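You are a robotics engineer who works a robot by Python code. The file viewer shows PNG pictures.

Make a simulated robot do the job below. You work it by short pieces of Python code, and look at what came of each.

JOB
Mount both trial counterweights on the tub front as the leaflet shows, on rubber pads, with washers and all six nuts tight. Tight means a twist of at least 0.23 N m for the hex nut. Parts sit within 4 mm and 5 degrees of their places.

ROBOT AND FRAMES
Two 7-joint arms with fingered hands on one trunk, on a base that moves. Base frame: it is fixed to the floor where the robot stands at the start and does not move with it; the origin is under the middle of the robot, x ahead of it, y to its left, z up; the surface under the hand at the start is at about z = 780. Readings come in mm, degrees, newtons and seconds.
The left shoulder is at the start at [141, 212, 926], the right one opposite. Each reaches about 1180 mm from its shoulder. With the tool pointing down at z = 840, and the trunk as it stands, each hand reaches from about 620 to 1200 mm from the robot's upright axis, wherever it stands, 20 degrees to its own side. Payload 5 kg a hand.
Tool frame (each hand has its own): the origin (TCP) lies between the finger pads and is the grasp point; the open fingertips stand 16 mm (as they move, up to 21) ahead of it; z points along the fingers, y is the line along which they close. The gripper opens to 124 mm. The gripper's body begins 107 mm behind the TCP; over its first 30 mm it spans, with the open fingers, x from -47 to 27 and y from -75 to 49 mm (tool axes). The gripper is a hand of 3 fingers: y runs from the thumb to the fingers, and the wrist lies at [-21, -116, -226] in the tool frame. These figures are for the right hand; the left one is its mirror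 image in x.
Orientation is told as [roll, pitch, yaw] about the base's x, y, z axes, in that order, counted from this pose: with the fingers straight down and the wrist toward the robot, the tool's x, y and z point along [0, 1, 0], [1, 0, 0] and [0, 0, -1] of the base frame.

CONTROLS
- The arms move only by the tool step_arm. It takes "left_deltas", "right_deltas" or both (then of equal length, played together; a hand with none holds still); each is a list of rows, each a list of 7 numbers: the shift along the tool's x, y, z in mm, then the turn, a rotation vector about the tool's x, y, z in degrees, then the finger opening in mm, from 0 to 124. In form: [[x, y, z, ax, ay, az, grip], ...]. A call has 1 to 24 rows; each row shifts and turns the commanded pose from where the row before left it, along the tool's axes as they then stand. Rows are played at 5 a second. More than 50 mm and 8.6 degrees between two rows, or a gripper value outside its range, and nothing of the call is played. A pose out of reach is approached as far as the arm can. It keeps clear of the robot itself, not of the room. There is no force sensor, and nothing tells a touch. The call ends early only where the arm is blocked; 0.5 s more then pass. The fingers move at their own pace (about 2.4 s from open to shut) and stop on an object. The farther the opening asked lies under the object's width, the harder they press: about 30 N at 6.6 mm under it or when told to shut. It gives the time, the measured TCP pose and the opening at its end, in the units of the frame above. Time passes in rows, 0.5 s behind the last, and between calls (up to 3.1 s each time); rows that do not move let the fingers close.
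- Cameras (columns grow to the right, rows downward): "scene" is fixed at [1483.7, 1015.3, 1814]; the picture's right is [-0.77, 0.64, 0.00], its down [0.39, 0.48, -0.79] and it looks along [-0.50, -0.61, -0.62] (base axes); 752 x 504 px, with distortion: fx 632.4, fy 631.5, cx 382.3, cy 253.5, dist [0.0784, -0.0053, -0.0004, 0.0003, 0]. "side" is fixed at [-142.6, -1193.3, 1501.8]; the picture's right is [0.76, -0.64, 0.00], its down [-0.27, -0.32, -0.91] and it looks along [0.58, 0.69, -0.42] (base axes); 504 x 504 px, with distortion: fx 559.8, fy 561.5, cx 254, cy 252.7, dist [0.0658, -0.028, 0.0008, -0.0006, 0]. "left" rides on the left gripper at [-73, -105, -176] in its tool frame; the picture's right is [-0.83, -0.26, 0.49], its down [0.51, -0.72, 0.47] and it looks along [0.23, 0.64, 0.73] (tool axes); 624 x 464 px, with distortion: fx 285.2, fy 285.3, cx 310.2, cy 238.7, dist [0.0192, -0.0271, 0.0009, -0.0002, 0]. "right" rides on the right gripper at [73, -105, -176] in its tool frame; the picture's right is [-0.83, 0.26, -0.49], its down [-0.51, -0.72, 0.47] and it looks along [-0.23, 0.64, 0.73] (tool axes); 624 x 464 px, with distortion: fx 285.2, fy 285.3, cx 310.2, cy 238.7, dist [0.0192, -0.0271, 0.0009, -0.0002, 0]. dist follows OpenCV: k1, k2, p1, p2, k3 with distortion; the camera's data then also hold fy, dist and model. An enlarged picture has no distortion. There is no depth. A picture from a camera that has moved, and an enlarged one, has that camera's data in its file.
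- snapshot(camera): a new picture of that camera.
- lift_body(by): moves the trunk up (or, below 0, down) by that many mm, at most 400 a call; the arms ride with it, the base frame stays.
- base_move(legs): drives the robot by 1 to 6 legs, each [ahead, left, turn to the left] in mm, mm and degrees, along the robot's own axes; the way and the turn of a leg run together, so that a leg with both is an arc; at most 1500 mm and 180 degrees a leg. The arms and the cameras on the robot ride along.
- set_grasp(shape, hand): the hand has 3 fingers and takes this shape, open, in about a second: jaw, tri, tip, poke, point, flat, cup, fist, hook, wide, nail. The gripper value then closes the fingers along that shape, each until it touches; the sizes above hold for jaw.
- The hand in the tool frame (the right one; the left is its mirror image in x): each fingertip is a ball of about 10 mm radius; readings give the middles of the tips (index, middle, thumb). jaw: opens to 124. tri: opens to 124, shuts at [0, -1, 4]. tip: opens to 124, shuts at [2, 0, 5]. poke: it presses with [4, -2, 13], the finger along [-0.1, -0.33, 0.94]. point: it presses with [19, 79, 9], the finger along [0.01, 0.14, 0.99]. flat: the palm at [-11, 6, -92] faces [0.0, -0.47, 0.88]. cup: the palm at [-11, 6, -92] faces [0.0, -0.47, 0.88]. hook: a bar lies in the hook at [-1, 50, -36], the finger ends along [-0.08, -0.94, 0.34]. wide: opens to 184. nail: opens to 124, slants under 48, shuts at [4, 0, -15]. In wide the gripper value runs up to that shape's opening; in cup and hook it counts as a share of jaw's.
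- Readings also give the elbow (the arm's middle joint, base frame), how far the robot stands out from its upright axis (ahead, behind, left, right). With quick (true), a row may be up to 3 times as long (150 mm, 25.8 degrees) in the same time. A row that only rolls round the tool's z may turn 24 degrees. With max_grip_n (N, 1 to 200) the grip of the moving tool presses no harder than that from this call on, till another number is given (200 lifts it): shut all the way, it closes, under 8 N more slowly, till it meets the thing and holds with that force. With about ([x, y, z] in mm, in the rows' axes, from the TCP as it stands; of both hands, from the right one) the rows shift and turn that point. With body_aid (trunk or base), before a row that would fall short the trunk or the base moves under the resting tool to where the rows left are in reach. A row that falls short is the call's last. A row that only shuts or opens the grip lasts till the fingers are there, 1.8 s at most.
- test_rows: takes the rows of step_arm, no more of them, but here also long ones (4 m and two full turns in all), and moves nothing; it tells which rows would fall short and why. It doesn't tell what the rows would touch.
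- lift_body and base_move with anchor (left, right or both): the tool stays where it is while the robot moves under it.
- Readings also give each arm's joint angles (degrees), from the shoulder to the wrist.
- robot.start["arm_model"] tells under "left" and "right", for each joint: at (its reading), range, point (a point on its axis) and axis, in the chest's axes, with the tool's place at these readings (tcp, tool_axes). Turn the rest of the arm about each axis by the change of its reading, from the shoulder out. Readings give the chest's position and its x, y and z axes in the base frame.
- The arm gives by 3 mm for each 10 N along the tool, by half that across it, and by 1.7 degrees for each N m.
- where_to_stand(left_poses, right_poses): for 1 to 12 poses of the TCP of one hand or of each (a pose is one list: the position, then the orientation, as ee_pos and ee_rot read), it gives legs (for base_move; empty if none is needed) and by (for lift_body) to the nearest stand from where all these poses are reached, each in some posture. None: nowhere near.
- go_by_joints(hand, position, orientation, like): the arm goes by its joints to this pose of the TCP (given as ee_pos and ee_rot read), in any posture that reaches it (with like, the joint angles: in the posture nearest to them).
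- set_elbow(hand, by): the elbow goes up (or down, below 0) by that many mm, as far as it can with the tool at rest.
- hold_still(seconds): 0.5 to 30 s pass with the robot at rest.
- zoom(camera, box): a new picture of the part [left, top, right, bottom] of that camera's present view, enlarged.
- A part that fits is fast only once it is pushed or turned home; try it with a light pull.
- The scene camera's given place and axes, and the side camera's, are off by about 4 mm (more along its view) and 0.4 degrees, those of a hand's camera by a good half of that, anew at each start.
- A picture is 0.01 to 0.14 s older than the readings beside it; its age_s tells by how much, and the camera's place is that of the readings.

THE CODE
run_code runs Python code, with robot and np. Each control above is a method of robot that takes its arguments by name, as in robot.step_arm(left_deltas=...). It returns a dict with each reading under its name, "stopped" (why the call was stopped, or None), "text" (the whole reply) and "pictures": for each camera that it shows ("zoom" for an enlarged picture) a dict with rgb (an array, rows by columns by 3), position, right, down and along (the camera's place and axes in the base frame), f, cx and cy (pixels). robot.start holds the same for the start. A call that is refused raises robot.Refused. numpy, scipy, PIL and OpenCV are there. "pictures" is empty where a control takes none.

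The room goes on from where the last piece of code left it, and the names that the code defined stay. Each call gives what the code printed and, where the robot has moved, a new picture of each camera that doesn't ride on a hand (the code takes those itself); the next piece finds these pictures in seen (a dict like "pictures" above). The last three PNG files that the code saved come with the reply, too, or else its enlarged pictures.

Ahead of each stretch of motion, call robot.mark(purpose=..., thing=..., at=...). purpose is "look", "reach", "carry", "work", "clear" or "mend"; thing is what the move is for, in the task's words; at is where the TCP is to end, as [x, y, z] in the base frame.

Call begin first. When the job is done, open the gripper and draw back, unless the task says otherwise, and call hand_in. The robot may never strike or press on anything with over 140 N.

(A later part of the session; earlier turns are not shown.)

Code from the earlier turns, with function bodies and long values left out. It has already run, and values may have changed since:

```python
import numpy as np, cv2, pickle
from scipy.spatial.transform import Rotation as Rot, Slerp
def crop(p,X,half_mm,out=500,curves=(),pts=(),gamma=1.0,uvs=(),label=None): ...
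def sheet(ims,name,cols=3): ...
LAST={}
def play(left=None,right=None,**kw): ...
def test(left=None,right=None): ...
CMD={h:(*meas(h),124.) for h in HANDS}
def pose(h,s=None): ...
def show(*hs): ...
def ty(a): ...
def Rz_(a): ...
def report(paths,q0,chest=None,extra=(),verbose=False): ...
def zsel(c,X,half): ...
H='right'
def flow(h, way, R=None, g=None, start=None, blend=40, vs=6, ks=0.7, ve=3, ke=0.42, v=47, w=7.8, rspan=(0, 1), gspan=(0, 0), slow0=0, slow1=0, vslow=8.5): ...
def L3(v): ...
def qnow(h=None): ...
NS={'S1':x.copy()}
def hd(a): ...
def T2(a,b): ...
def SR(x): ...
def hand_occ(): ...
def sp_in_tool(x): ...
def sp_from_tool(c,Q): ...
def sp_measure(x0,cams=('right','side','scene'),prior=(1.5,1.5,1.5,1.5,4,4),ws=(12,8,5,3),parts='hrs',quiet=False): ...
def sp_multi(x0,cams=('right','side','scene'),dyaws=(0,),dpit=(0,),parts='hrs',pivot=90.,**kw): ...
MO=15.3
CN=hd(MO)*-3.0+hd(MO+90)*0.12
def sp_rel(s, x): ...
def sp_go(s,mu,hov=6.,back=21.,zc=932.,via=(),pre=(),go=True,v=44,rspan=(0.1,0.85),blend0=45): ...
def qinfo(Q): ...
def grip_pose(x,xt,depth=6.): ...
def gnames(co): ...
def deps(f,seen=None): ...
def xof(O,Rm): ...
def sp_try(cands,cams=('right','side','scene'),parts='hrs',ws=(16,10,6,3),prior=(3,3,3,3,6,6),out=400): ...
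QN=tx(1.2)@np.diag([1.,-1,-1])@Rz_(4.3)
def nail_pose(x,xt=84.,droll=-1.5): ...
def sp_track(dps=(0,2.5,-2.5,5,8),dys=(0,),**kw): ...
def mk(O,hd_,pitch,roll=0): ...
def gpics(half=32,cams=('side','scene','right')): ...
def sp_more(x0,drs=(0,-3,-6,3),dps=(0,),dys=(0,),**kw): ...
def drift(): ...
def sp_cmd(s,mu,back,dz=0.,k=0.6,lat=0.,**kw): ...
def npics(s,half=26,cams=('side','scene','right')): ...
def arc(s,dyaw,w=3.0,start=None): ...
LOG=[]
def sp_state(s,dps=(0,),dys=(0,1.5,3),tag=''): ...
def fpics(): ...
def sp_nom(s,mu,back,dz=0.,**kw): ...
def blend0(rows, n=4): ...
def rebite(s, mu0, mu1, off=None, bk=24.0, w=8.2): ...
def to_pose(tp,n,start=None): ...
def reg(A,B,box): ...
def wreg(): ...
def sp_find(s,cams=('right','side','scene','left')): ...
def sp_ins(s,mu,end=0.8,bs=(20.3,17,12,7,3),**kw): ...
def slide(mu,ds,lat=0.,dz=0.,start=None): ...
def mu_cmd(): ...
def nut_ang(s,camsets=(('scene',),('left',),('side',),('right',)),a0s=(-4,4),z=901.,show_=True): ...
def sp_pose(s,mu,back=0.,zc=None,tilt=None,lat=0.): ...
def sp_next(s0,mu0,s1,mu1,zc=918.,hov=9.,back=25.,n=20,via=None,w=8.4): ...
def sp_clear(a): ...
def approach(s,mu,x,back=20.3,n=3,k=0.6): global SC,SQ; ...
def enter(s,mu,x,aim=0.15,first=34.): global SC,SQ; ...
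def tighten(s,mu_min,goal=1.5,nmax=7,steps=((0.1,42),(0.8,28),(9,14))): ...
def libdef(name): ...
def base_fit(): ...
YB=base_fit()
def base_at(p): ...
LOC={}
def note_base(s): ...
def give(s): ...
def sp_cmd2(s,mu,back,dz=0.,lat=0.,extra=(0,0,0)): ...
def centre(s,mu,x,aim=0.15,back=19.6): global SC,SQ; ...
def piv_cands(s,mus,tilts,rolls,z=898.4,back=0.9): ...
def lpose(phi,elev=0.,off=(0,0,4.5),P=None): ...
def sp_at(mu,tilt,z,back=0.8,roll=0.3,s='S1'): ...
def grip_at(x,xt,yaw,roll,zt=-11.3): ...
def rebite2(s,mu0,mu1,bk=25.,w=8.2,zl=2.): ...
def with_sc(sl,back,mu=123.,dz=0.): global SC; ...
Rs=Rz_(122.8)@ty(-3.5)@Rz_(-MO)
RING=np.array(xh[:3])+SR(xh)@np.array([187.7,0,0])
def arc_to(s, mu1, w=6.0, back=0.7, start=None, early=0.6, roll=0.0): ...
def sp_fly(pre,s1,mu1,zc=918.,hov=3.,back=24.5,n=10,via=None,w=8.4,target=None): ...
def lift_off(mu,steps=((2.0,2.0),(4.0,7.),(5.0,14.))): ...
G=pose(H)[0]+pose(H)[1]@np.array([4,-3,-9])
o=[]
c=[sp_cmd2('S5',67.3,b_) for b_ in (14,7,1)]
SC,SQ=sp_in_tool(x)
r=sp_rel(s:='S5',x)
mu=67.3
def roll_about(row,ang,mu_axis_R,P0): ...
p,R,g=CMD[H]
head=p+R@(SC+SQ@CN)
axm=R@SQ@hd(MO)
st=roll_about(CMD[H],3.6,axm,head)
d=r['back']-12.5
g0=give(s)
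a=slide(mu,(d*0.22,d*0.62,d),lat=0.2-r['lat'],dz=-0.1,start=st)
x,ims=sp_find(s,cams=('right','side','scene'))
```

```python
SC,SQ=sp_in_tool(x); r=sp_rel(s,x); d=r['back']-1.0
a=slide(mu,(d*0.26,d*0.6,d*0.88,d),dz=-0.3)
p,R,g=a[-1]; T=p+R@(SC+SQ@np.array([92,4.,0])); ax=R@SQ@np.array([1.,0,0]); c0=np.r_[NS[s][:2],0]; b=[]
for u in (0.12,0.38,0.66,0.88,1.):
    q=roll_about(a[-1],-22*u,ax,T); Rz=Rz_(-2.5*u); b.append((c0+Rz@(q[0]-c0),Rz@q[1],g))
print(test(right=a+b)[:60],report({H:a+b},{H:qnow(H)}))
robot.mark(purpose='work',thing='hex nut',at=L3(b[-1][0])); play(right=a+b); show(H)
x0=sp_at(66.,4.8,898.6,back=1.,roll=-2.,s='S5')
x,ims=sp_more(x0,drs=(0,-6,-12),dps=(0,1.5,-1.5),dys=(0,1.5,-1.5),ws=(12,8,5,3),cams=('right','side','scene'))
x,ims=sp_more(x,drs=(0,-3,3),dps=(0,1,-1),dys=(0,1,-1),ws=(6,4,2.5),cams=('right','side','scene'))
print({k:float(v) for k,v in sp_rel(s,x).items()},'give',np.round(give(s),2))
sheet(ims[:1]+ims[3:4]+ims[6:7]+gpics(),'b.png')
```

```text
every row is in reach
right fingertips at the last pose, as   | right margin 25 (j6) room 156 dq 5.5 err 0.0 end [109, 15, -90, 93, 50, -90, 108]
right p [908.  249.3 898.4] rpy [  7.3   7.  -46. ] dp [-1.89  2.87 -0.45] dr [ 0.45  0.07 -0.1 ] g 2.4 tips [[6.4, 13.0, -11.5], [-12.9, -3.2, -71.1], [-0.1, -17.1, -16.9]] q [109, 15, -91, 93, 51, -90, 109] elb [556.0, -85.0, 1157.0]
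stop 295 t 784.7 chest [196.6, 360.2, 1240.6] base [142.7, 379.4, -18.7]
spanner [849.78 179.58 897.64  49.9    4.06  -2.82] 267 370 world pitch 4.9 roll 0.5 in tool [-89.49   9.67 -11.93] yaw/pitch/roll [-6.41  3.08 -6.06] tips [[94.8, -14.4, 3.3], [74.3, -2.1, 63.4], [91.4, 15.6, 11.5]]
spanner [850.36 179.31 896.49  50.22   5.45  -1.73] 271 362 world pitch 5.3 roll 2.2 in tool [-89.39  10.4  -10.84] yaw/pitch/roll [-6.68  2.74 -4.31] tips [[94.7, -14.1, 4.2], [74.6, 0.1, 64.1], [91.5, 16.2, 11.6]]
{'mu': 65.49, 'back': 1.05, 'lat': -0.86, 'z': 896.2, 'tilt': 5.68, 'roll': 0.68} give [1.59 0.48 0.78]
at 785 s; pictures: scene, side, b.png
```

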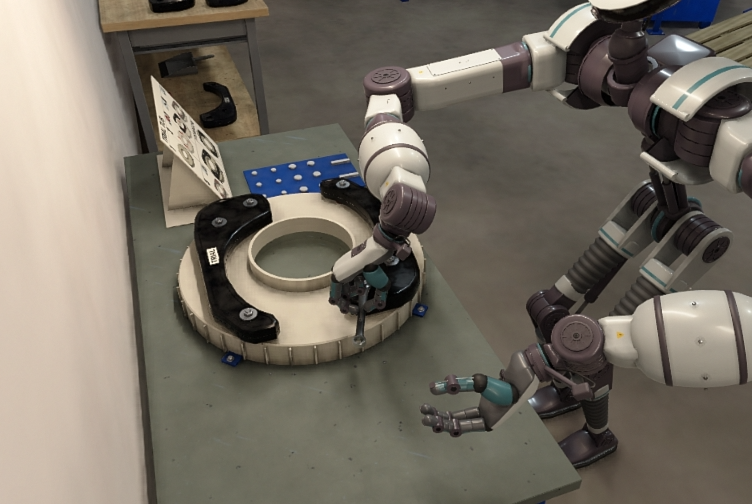

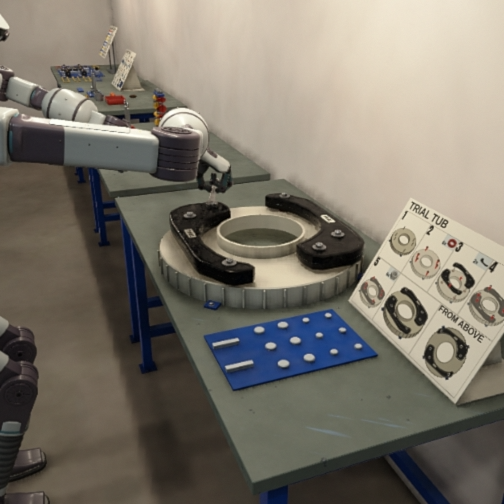

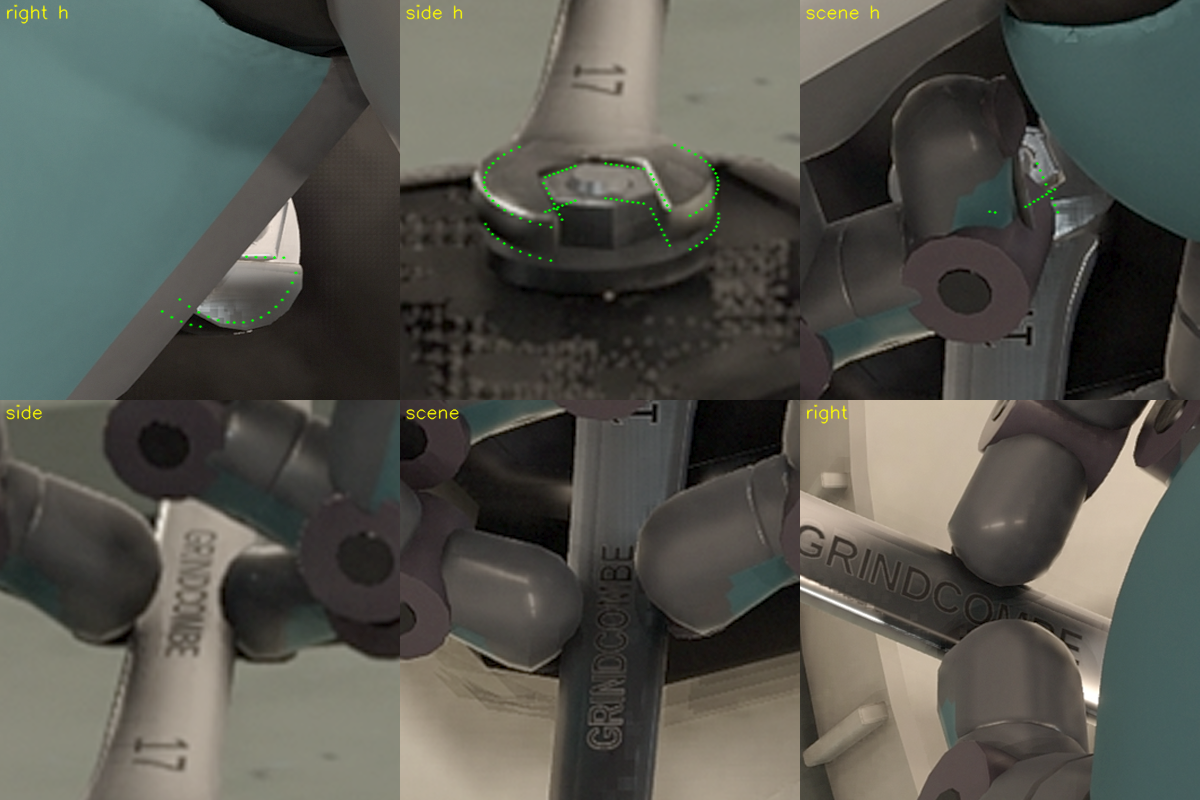

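```python
print(RING,Rs.round(3))
xo=np.array([1086.39,99.15,899.86,107.43,4.52,-2.87]); print((RING-xo[:3])@SR(xo))
print(qinfo(QN))
sheet(ims,'c.png')
```

```text
[1030.29  278.19  911.86] [[-0.3  -0.95  0.03]
 [ 0.95 -0.3  -0.05]
 [ 0.06  0.02  1.  ]]
[188.    -0.56   0.65]
[-4.3  -0.09  1.2 ]
at 785 s; pictures: c.png
```

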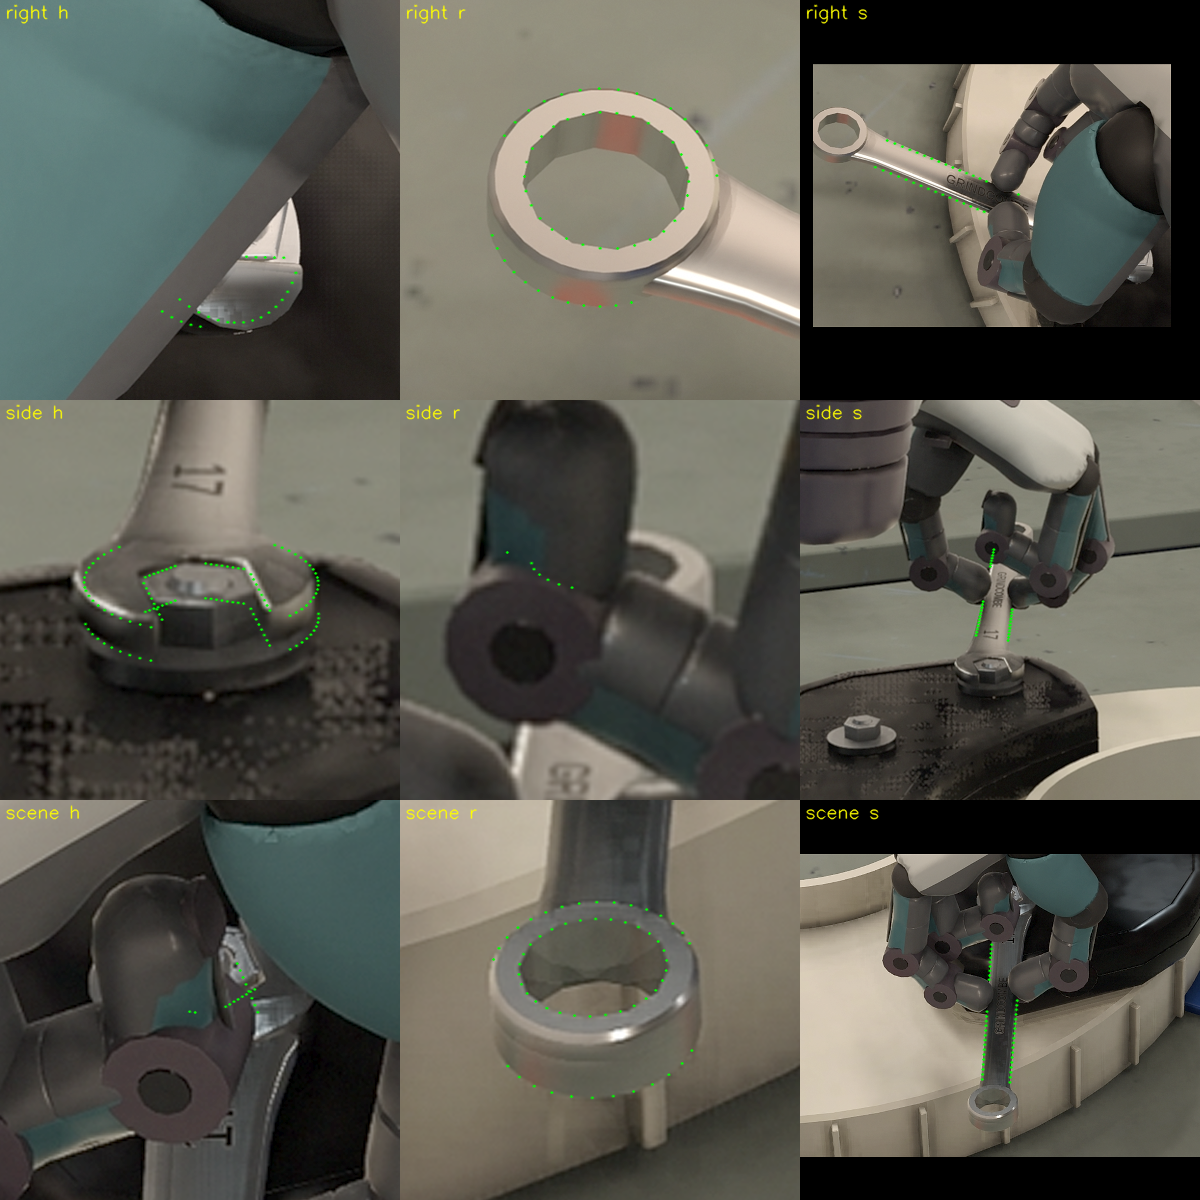

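```python
x,ims=sp_try([np.r_[x[:3]+np.array([-0.9,0.8,1.3]),x[3:]],sp_at(65.3,5.0,897.8,back=1.,roll=-1.5,s='S5'),sp_at(65.3,5.0,897.8,back=1.,roll=1.5,s='S5')],ws=(5,3,2),prior=(0.6,0.6,1,2,3,3))
print({k:float(v) for k,v in sp_rel(s,x).items()})
Rs=SR(x); RING=np.array(x[:3])+Rs@np.array([188,0,0.]); print(RING)
pl,Rl,gl=CMD['left']
for phi in (-95,-85,-75,-60,-45):
    P,R=lpose(phi,8.,off=(1,0.5,3)); P=P-np.array([-4.,-1.5,0.])
    b=flow('left',[P-60*R[:,2],P],R=R,g=46.,rspan=(0,0.75))
    print(phi,len(b),test(left=b)[:22],report({'left':b,'right':[CMD[H]]*len(b)},{h:qnow(h) for h in ('left','right')}))
```

```text
spanner [849.67 179.63 897.68  49.87   3.98  -2.87] 277 363 world pitch 4.9 roll 0.4 in tool [-89.53   9.56 -11.95] yaw/pitch/roll [-6.37  3.11 -6.16] tips [[94.8, -14.5, 3.2], [74.3, -2.3, 63.4], [91.4, 15.5, 11.6]]
{'mu': 65.21, 'back': 1.04, 'lat': -0.08, 'z': 897.42, 'tilt': 4.82, 'roll': -0.94}
[970.44 322.81 913.71]
-95 15 every row is in reach
  | left margin 13 (j3) room 172 dq 110.3 err 2.6 end [91, 59, -77, 86, -47, 48, -78] | right margin 25 (j6) room 157 dq 0.4 err 0.0 end [109, 15, -91, 93, 51, -90, 109] | gap 137
-85 14 every row is in reach
  | left margin 7 (j3) room 170 dq 48.1 err 0.0 end [128, 57, -132, 94, -2, 25, -105] | right margin 25 (j6) room 157 dq 0.4 err 0.0 end [109, 15, -91, 93, 51, -90, 109] | gap 129
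-75 13 every row is in reach
  | left margin 6 (j3) room 167 dq 44.8 err 0.0 end [127, 59, -131, 100, 1, 12, -104] | right margin 25 (j6) room 157 dq 0.4 err 0.0 end [109, 15, -91, 93, 51, -90, 109] | gap 121
-60 12 every row is in reach
  | left margin 26 (j4) room 161 dq 7.3 err 0.0 end [114, 63, -114, 109, 23, -10, -125] | right margin 25 (j6) room 157 dq 0.4 err 0.0 end [109, 15, -91, 93, 51, -90, 109] | gap 111
-45 12 every row is in reach
  | left margin 24 (j4) room 155 dq 3.6 err 0.0 end [105, 62, -105, 114, 6, -31, -104] | right margin 25 (j6) room 157 dq 0.4 err 0.0 end [109, 15, -91, 93, 51, -90, 109] | gap 102
at 785 s; pictures: scene, side, 4399_zoom.png, 4400_zoom.png, 4401_zoom.png
```

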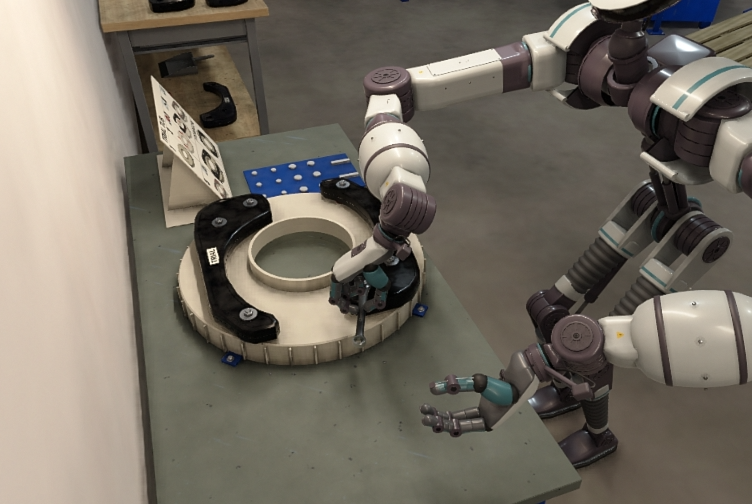

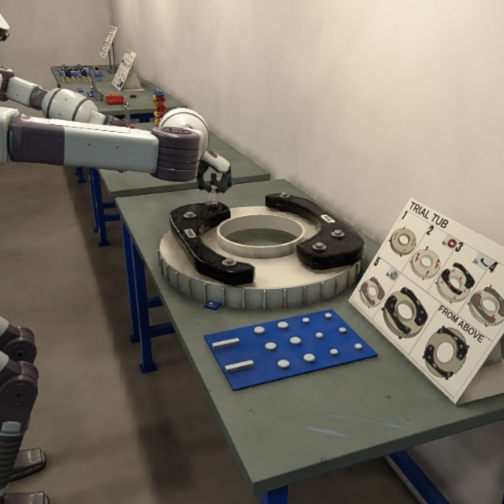

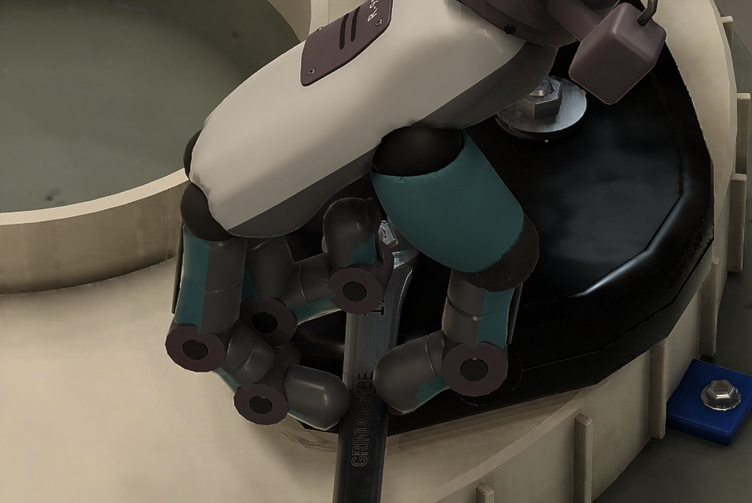

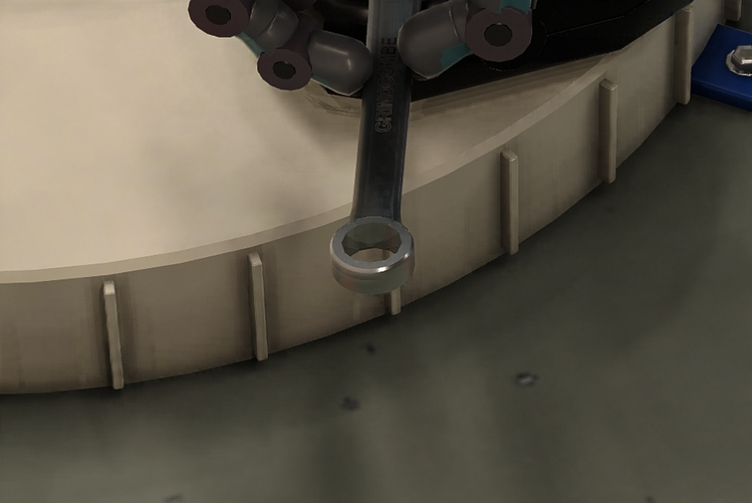

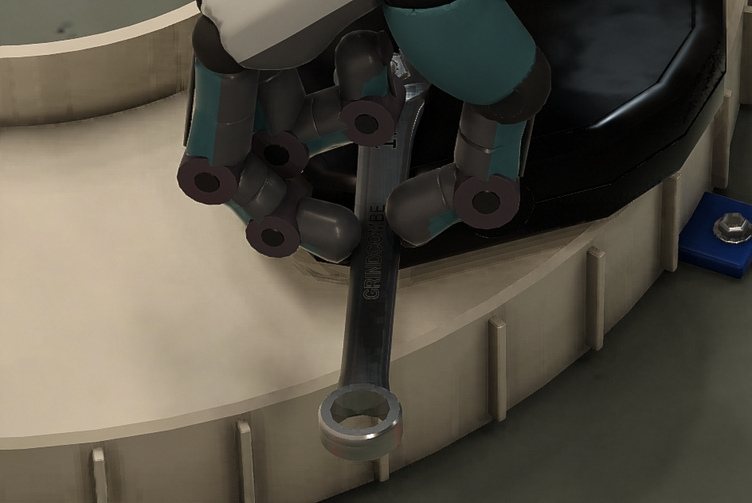

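```python
PLt,RLt=lpose(-48,8.,off=(2.5,0.5,3)); P=PLt-np.array([-4.2,-1.2,0.9])
b=flow('left',[P-60*RLt[:,2],P],R=RLt,g=46.,rspan=(0,0.7))
print(np.array([q[0] for q in b]).round(0).tolist())
robot.mark(purpose='reach',thing='spanner',at=L3(P)); play(left=b); show('left'); show(H)
Pl,Rl=pose('left'); print('ring in left tool',((RING-Pl)@Rl).round(1))
o=[]
for c in ('scene','right','left'):
    p=zsel(c,RING,60); o.append(crop(p,RING,50,out=400,gamma=0.7,label=c))
sheet(o+gpics(),'b.png')
```

```text
[[998.0, 553.0, 972.0], [993.0, 540.0, 968.0], [984.0, 513.0, 958.0], [970.0, 473.0, 943.0], [956.0, 432.0, 928.0], [944.0, 394.0, 915.0], [947.0, 367.0, 910.0], [955.0, 351.0, 910.0], [963.0, 341.0, 911.0], [968.0, 335.0, 912.0], [972.0, 331.0, 913.0], [974.0, 328.0, 913.0]]
left p [969.7 327.1 913.2] rpy [-144.3   81.6  -12.6] dp [-4.72 -0.78  0.03] dr [0.15 0.02 0.02] g 46.4 tips [[-7.9, 32.5, 5.7], [15.0, 33.5, 5.1], [-0.2, -34.5, 3.4]] q [109, 63, -108, 114, 7, -27, -106] elb [643.0, 864.0, 1175.0]
stop 296 t 787.5 chest [196.7, 360.4, 1235.7] base [142.7, 379.4, -18.7]
right p [908.9 249.8 898.4] rpy [  7.3   7.  -45.9] dp [-0.93  3.38 -0.43] dr [ 0.42  0.1  -0.05] g 2.6 tips [[5.7, 11.5, -11.7], [-12.9, -3.2, -71.1], [-1.1, -17.5, -15.8]] q [110, 15, -91, 93, 51, -90, 109] elb [558.0, -85.0, 1155.0]
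stop 296 t 787.5 chest [196.7, 360.4, 1235.7] base [142.7, 379.4, -18.7]
ring in left tool [ 2.3 -0.3  3.8]
at 787 s; pictures: scene, side, b.png
```

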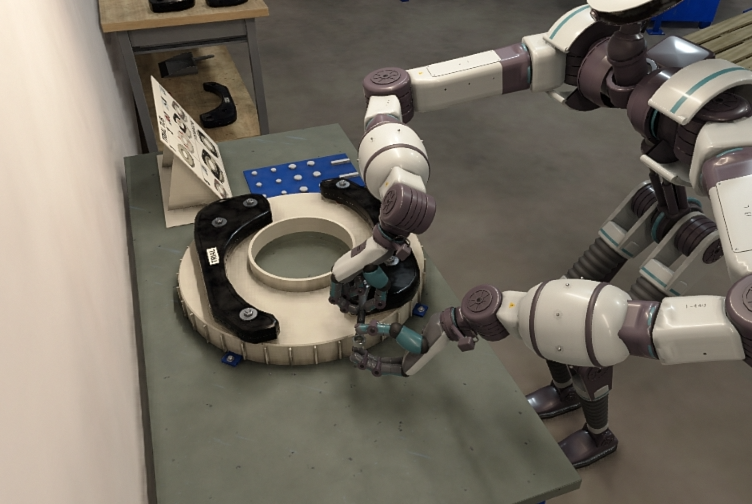

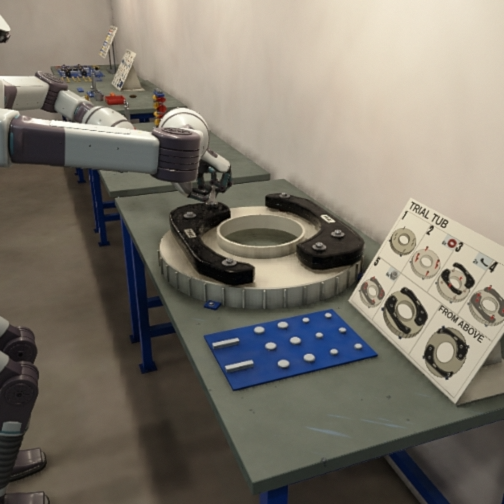

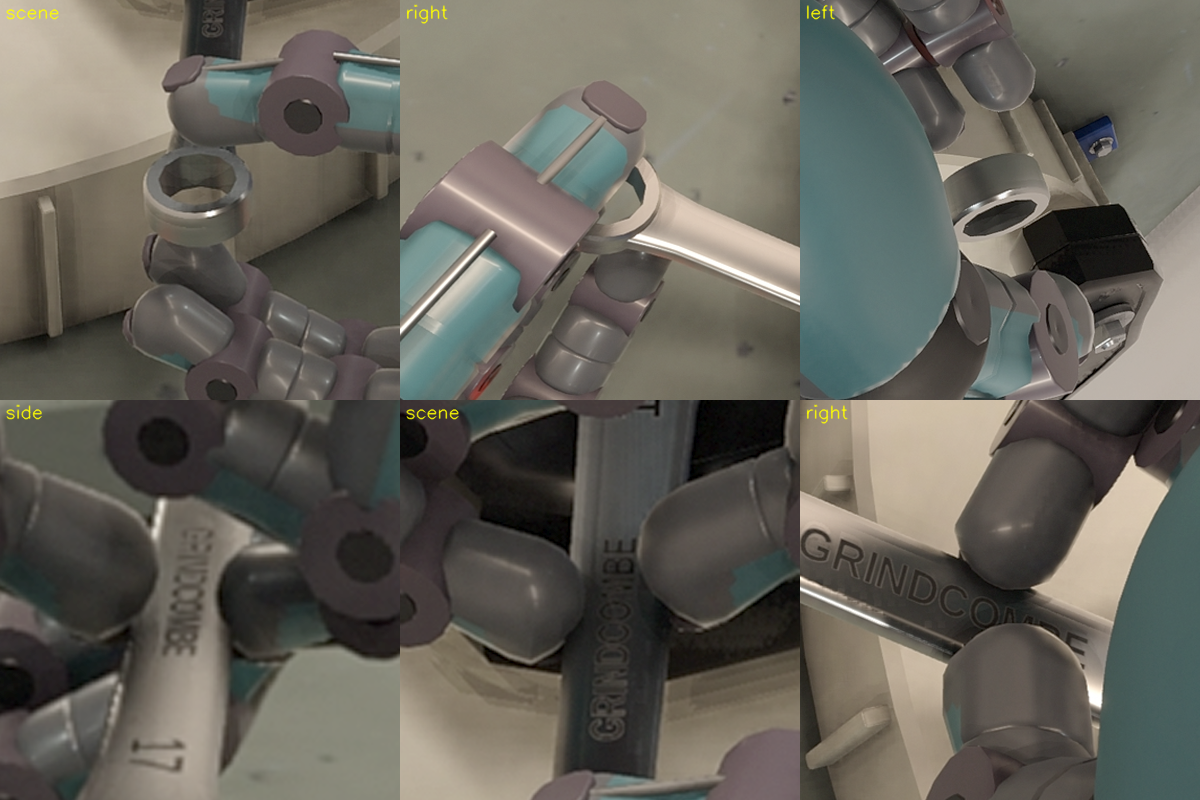

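```python
print('give',np.round(give(s),2))
p,R,g=CMD['left']
robot.mark(purpose='reach',thing='spanner',at=L3(p)); play(left=[(p,R,0.)],max_grip_n=9); show('left'); show(H)
print('give',np.round(give(s),2))
x,ims=sp_try([x],ws=(5,3,2),prior=(1,1,1,2,3,3))
print({k:float(v) for k,v in sp_rel(s,x).items()})
o=[]
for c in ('scene','right','left'):
    p=zsel(c,RING,45); o.append(crop(p,RING,36,out=400,gamma=0.7,label=c))
sheet(o+gpics()+ims[:1]+ims[3:4]+ims[6:7],'b.png')
```

```text
give [1.17 1.48 0.8 ]
left p [970.1 327.1 912.3] rpy [-143.4   81.7  -11.8] dp [-4.37 -0.79 -0.81] dr [ 0.29  0.04 -0.01] g 6.9 tips [[-8.4, 10.3, 4.8], [16.2, 10.4, 4.1], [-0.3, -14.7, 3.2]] q [109, 63, -108, 114, 8, -27, -106] elb [646.0, 863.0, 1176.0]
stop 297 t 789.8 chest [196.8, 360.3, 1235.7] base [142.7, 379.4, -18.7]
right p [908.7 249.3 899.6] rpy [  7.3   7.1 -45.8] dp [-1.15  2.93  0.78] dr [0.46 0.08 0.03] g 2.7 tips [[6.0, 12.0, -12.0], [-12.9, -3.2, -71.1], [-1.1, -17.5, -15.8]] q [110, 15, -90, 94, 51, -90, 109] elb [558.0, -85.0, 1155.0]
stop 297 t 789.8 chest [196.8, 360.3, 1235.7] base [142.7, 379.4, -18.7]
give [1.06 0.98 2.01]
spanner [849.41 179.63 897.82  49.65   4.15  -2.88] 232 322 world pitch 5.0 roll 0.5 in tool [-90.45   8.85 -10.89] yaw/pitch/roll [-6.04  2.94 -6.06] tips [[95.4, -13.8, 4.6], [75.2, -2.7, 64.2], [91.3, 15.8, 11.3]]
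{'mu': 64.98, 'back': 0.93, 'lat': 0.17, 'z': 897.56, 'tilt': 4.98, 'roll': -0.85}
at 790 s; pictures: scene, side, b.png
```

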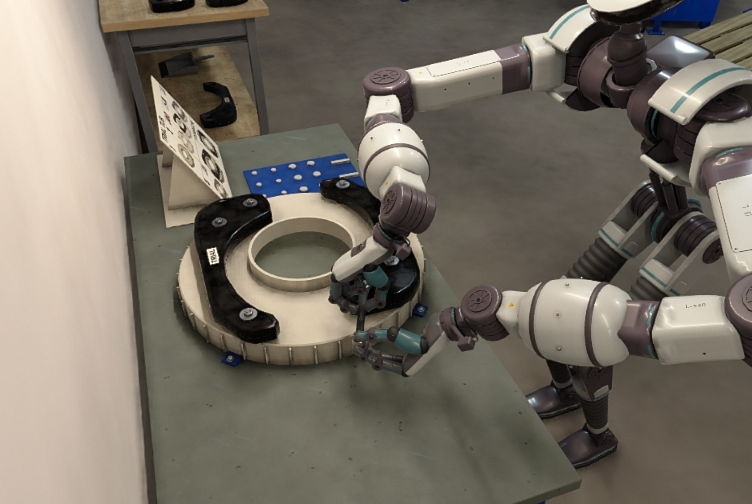

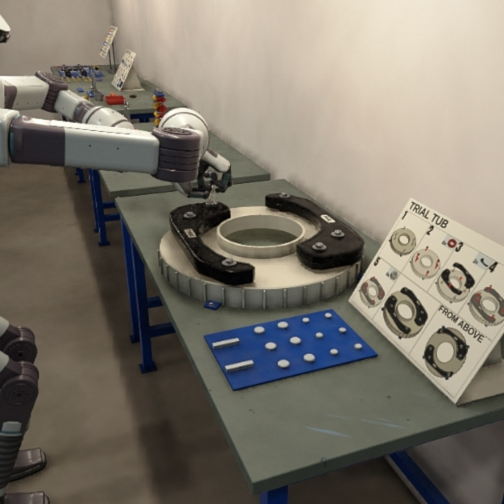

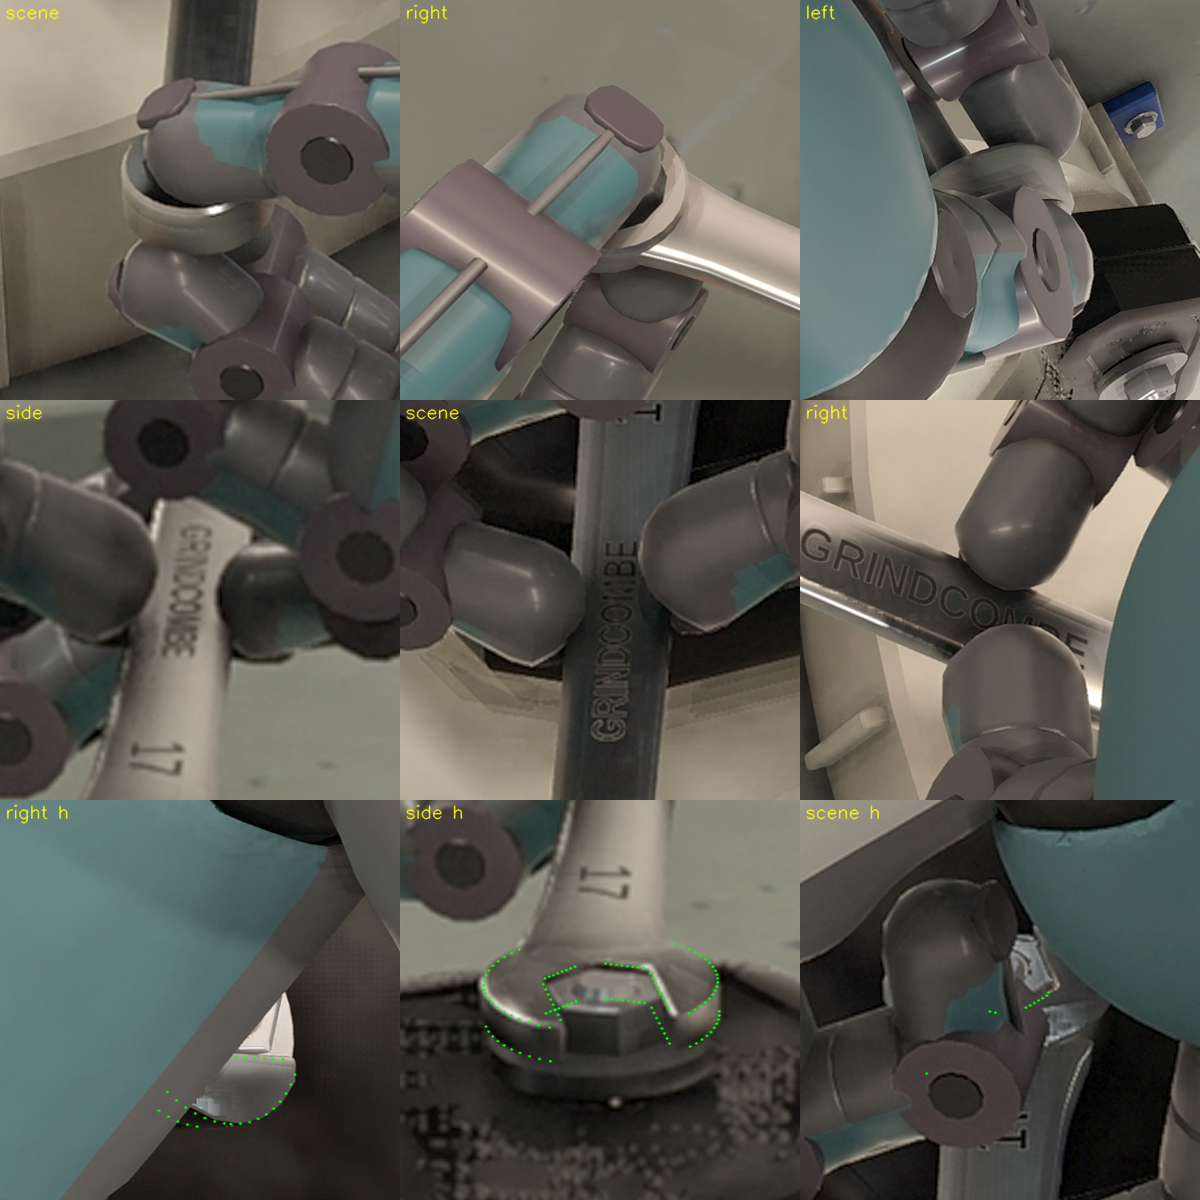

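```python
Pg,Rg,Qg=grip_at(x,91.,-3,2.0,zt=-10.6)
L=LOC['S5']; bs=base_at(Pg)+np.sum(L,0)/(len(L)+1)
tgt=(Pg-bs,Rot.from_rotvec(-np.radians(YB[3:])).as_matrix()@Rg,24.)
p,R,g=CMD[H]; print((tgt[0]-p).round(1),np.degrees(Rot.from_matrix(R.T@tgt[1]).as_rotvec()).round(1))
w_=Rot.from_matrix(tgt[1]@R.T).as_rotvec()
a=[(p,R,24.)]+[(p+(tgt[0]-p)*u,Rot.from_rotvec(u*w_).as_matrix()@R,24.) for u in (0.35,0.8,1.)]
robot.mark(purpose='mend',thing='spanner',at=L3(tgt[0])); play(right=a); show(H); show('left')
x,ims=sp_try([x],ws=(6,4,2.5),prior=(1,1,1,2,3,3))
print({k:float(v) for k,v in sp_rel(s,x).items()},np.round(give(s),2))
sheet(gpics()+ims[:1]+ims[3:4]+ims[6:7],'b.png')
```

```text
[-3.1 -0.9 -2.7] [-7.8 -2.  -2.8]
right p [905.8 247.1 895. ] rpy [  4.9  -1.  -43.7] dp [-1.06  1.64 -1.17] dr [0.08 0.46 0.23] g 25.2 tips [[4.8, 22.2, -13.1], [-13.2, -4.4, -57.2], [3.2, -22.7, -16.0]] q [110, 14, -95, 96, 45, -92, 110] elb [564.0, -77.0, 1168.0]
stop 298 t 792.2 chest [197.2, 360.6, 1239.6] base [142.7, 379.4, -18.7]
left p [970.4 327.3 912.1] rpy [-142.8   81.7  -11.2] dp [-4.08 -0.66 -1.05] dr [0.38 0.03 0.  ] g 6.8 tips [[-7.1, 9.5, 4.0], [15.0, 10.9, 4.9], [-0.3, -14.7, 3.2]] q [108, 63, -108, 114, 7, -27, -106] elb [646.0, 862.0, 1179.0]
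stop 298 t 792.2 chest [197.2, 360.6, 1239.6] base [142.7, 379.4, -18.7]
spanner [849.31 179.87 897.89  49.77   5.24  -2.02] 302 382 world pitch 5.3 roll 1.8 in tool [-87.05   5.78 -10.29] yaw/pitch/roll [-3.32 -0.47  3.13] tips [[90.8, -21.6, 3.2], [74.7, 8.4, 45.9], [91.8, 23.4, 3.7]]
{'mu': 65.05, 'back': 1.12, 'lat': 0.37, 'z': 897.6, 'tilt': 5.6, 'roll': 0.38} [0.17 0.07 0.05]
at 792 s; pictures: scene, side, b.png
```

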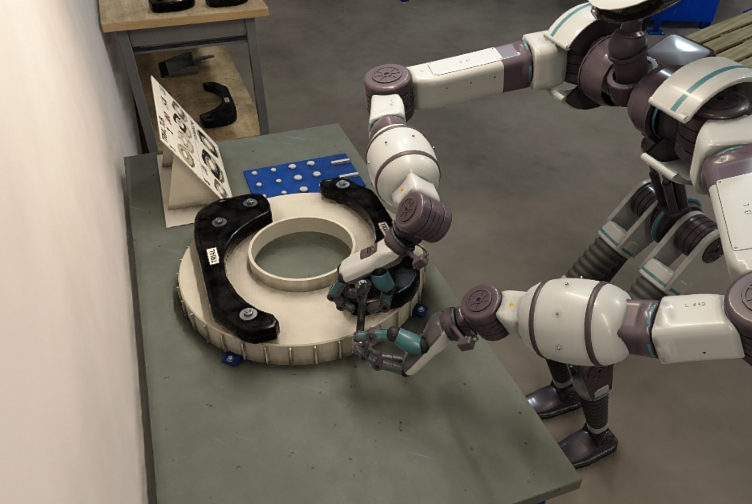

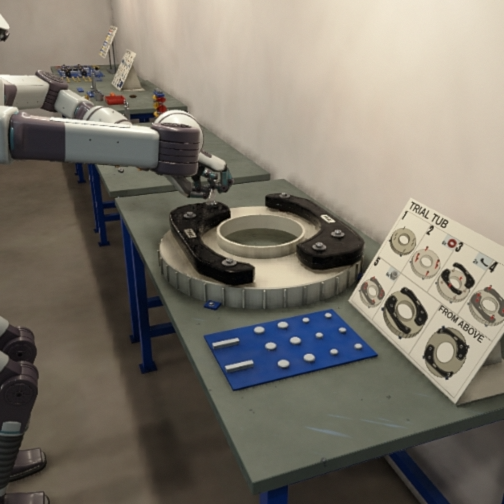

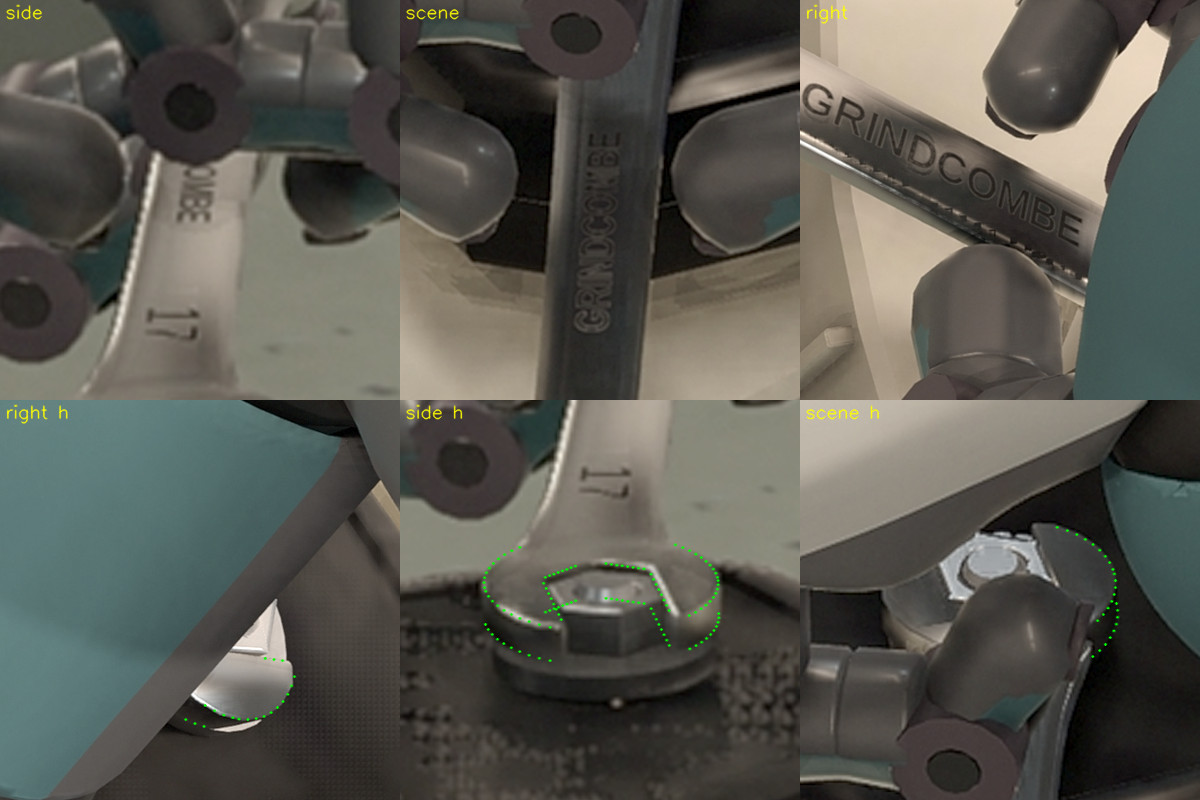

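```python
note_base(s)
p,R,g=CMD[H]; p2=p-0.8*R[:,2]
robot.mark(purpose='mend',thing='spanner',at=L3(p2)); play(right=[(p2,R,24.),(p2,R,0.)],max_grip_n=18); show(H); show('left')
x,ims=sp_try([x],ws=(6,4,2.5),prior=(1,1,1,2,3,3))
print({k:float(v) for k,v in sp_rel(s,x).items()},np.round(give(s),2))
sheet(gpics()+ims[:1]+ims[3:4]+ims[6:7],'b.png')
for e in LOG[-30:]:
    if isinstance(e,tuple) and len(e)==6: print(e[0],e[1],e[5][0].round(1),e[5][2].round(1))
```

```text
right p [906.  246.5 897.3] rpy [  5.   -1.  -43.8] dp [-0.78  1.02  0.35] dr [0.15 0.4  0.14] g 9.4 tips [[6.2, 14.4, -13.9], [-12.5, -3.8, -60.1], [2.9, -16.6, -17.0]] q [111, 14, -95, 96, 45, -92, 110] elb [562.0, -76.0, 1165.0]
stop 299 t 793.8 chest [197.0, 360.5, 1239.7] base [142.7, 379.4, -18.7]
left p [969.9 327.2 912.2] rpy [-143.1   81.7  -11.3] dp [-4.59 -0.77 -0.99] dr [0.35 0.06 0.05] g 5.1 tips [[-7.1, 9.5, 4.0], [15.0, 10.9, 4.9], [0.0, -15.5, 3.9]] q [108, 63, -108, 114, 7, -27, -106] elb [643.0, 865.0, 1175.0]
stop 299 t 793.8 chest [197.0, 360.5, 1239.7] base [142.7, 379.4, -18.7]
spanner [849.49 179.81 897.84  49.93   5.87  -1.83] 262 349 world pitch 5.7 roll 2.4 in tool [-86.82   5.42  -8.04] yaw/pitch/roll [-3.53 -0.75  3.71] tips [[92.4, -14.4, 5.6], [75.4, 7.9, 50.7], [91.0, 16.9, 6.7]]
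{'mu': 65.19, 'back': 1.14, 'lat': 0.17, 'z': 897.53, 'tilt': 6.1, 'roll': 0.8} [-0.47 -0.27  1.55]
S1 first [  6.7  13.3 -13.9] [  4.7 -17.3 -15.8]
S1 49 [  7.    4.7 -17.2] [  4.8 -11.1 -16.8]
S1 55 [  6.3  11.6 -13.4] [  3.  -17.9 -16.1]
S1 unl [  6.3  11.6 -13.4] [  3.  -17.9 -16.1]
at 794 s; pictures: scene, side, b.png
```

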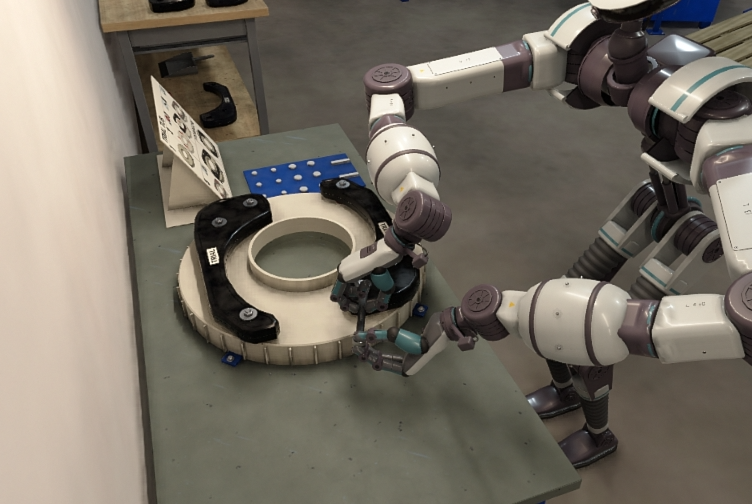

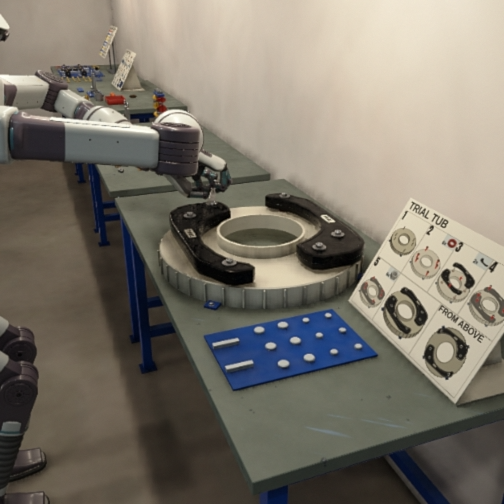

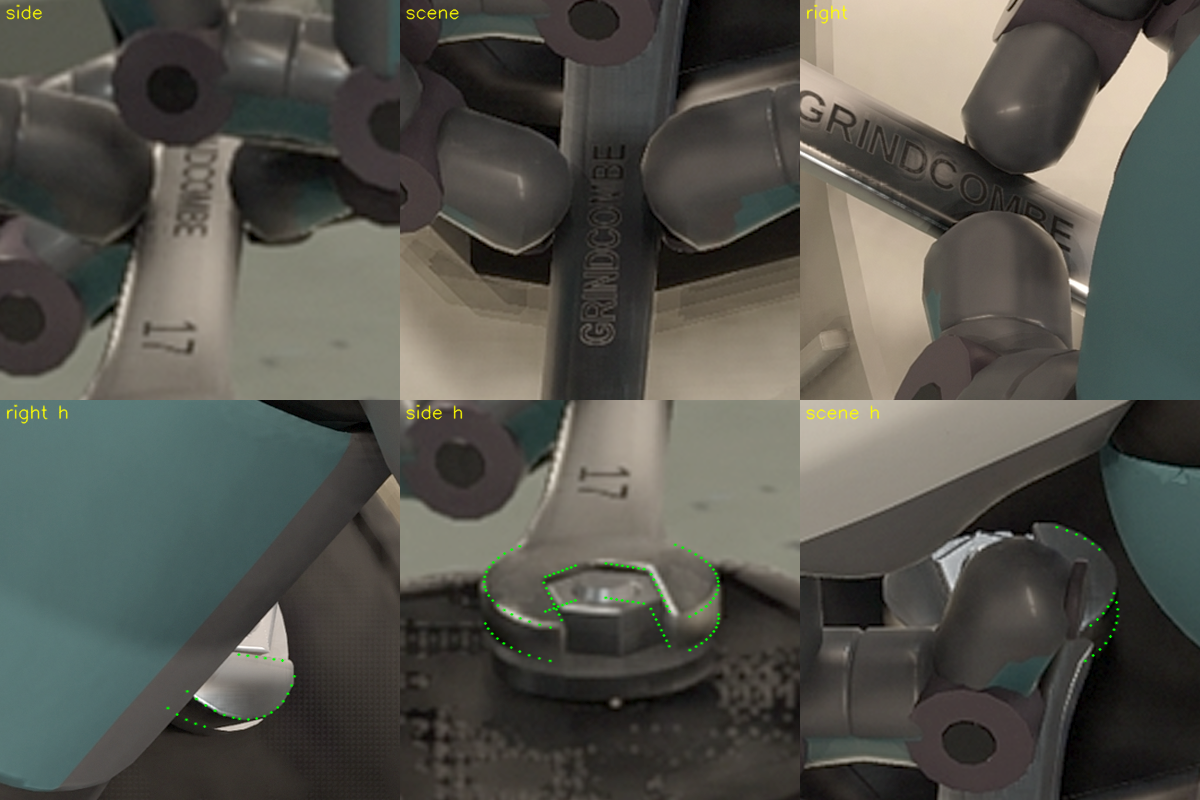

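```python
SC,SQ=sp_in_tool(x)
p,R,g=CMD['left']
robot.mark(purpose='clear',thing='spanner',at=L3(p))
play(left=[(p,R,40.)]); show('left'); show(H)
x,ims=sp_find(s,cams=('right','side','scene')); print(np.round(give(s),2),mu_cmd())
sheet(ims[:1]+ims[3:4]+ims[6:7]+gpics(),'b.png')
```

```text
left p [970.6 327.2 912.8] rpy [-144.5   81.6  -12.8] dp [-3.84 -0.7  -0.33] dr [0.14 0.04 0.  ] g 40.5 tips [[-7.7, 29.7, 4.6], [16.5, 30.1, 4.5], [-0.5, -31.2, 4.0]] q [108, 63, -108, 114, 7, -27, -106] elb [645.0, 866.0, 1175.0]
stop 300 t 795.4 chest [197.3, 360.6, 1239.6] base [142.7, 379.4, -18.7]
right p [905.5 246.7 895.5] rpy [  5.   -0.9 -43.7] dp [-1.25  1.27 -1.47] dr [0.17 0.48 0.27] g 9.1 tips [[4.7, 13.8, -14.5], [-12.8, -4.6, -61.5], [2.9, -16.6, -17.0]] q [110, 14, -95, 96, 45, -92, 110] elb [562.0, -76.0, 1165.0]
stop 300 t 795.4 chest [197.3, 360.6, 1239.6] base [142.7, 379.4, -18.7]
spanner [849.29 179.44 897.77  50.33   3.92  -2.51] 252 334 world pitch 4.6 roll 0.6 in tool [-86.96   5.88  -9.74] yaw/pitch/roll [-3.92  0.26  1.79] tips [[90.9, -14.0, 5.6], [74.5, 7.0, 51.9], [91.1, 16.5, 7.1]]
spanner [849.26 179.44 897.81  50.32   4.08  -2.32] 267 340 world pitch 4.6 roll 0.8 in tool [-86.97   5.86  -9.78] yaw/pitch/roll [-3.9   0.26  2.04] tips [[90.9, -14.0, 5.6], [74.5, 7.3, 51.8], [91.2, 16.6, 7.0]]
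S5 {'mu': 65.64, 'back': 0.7, 'lat': 0.19, 'z': 897.56, 'tilt': 4.68, 'roll': -0.42}
[ 0.06 -0.36 -0.27] 65.09157719846239
at 795 s; pictures: scene, side, b.png
```

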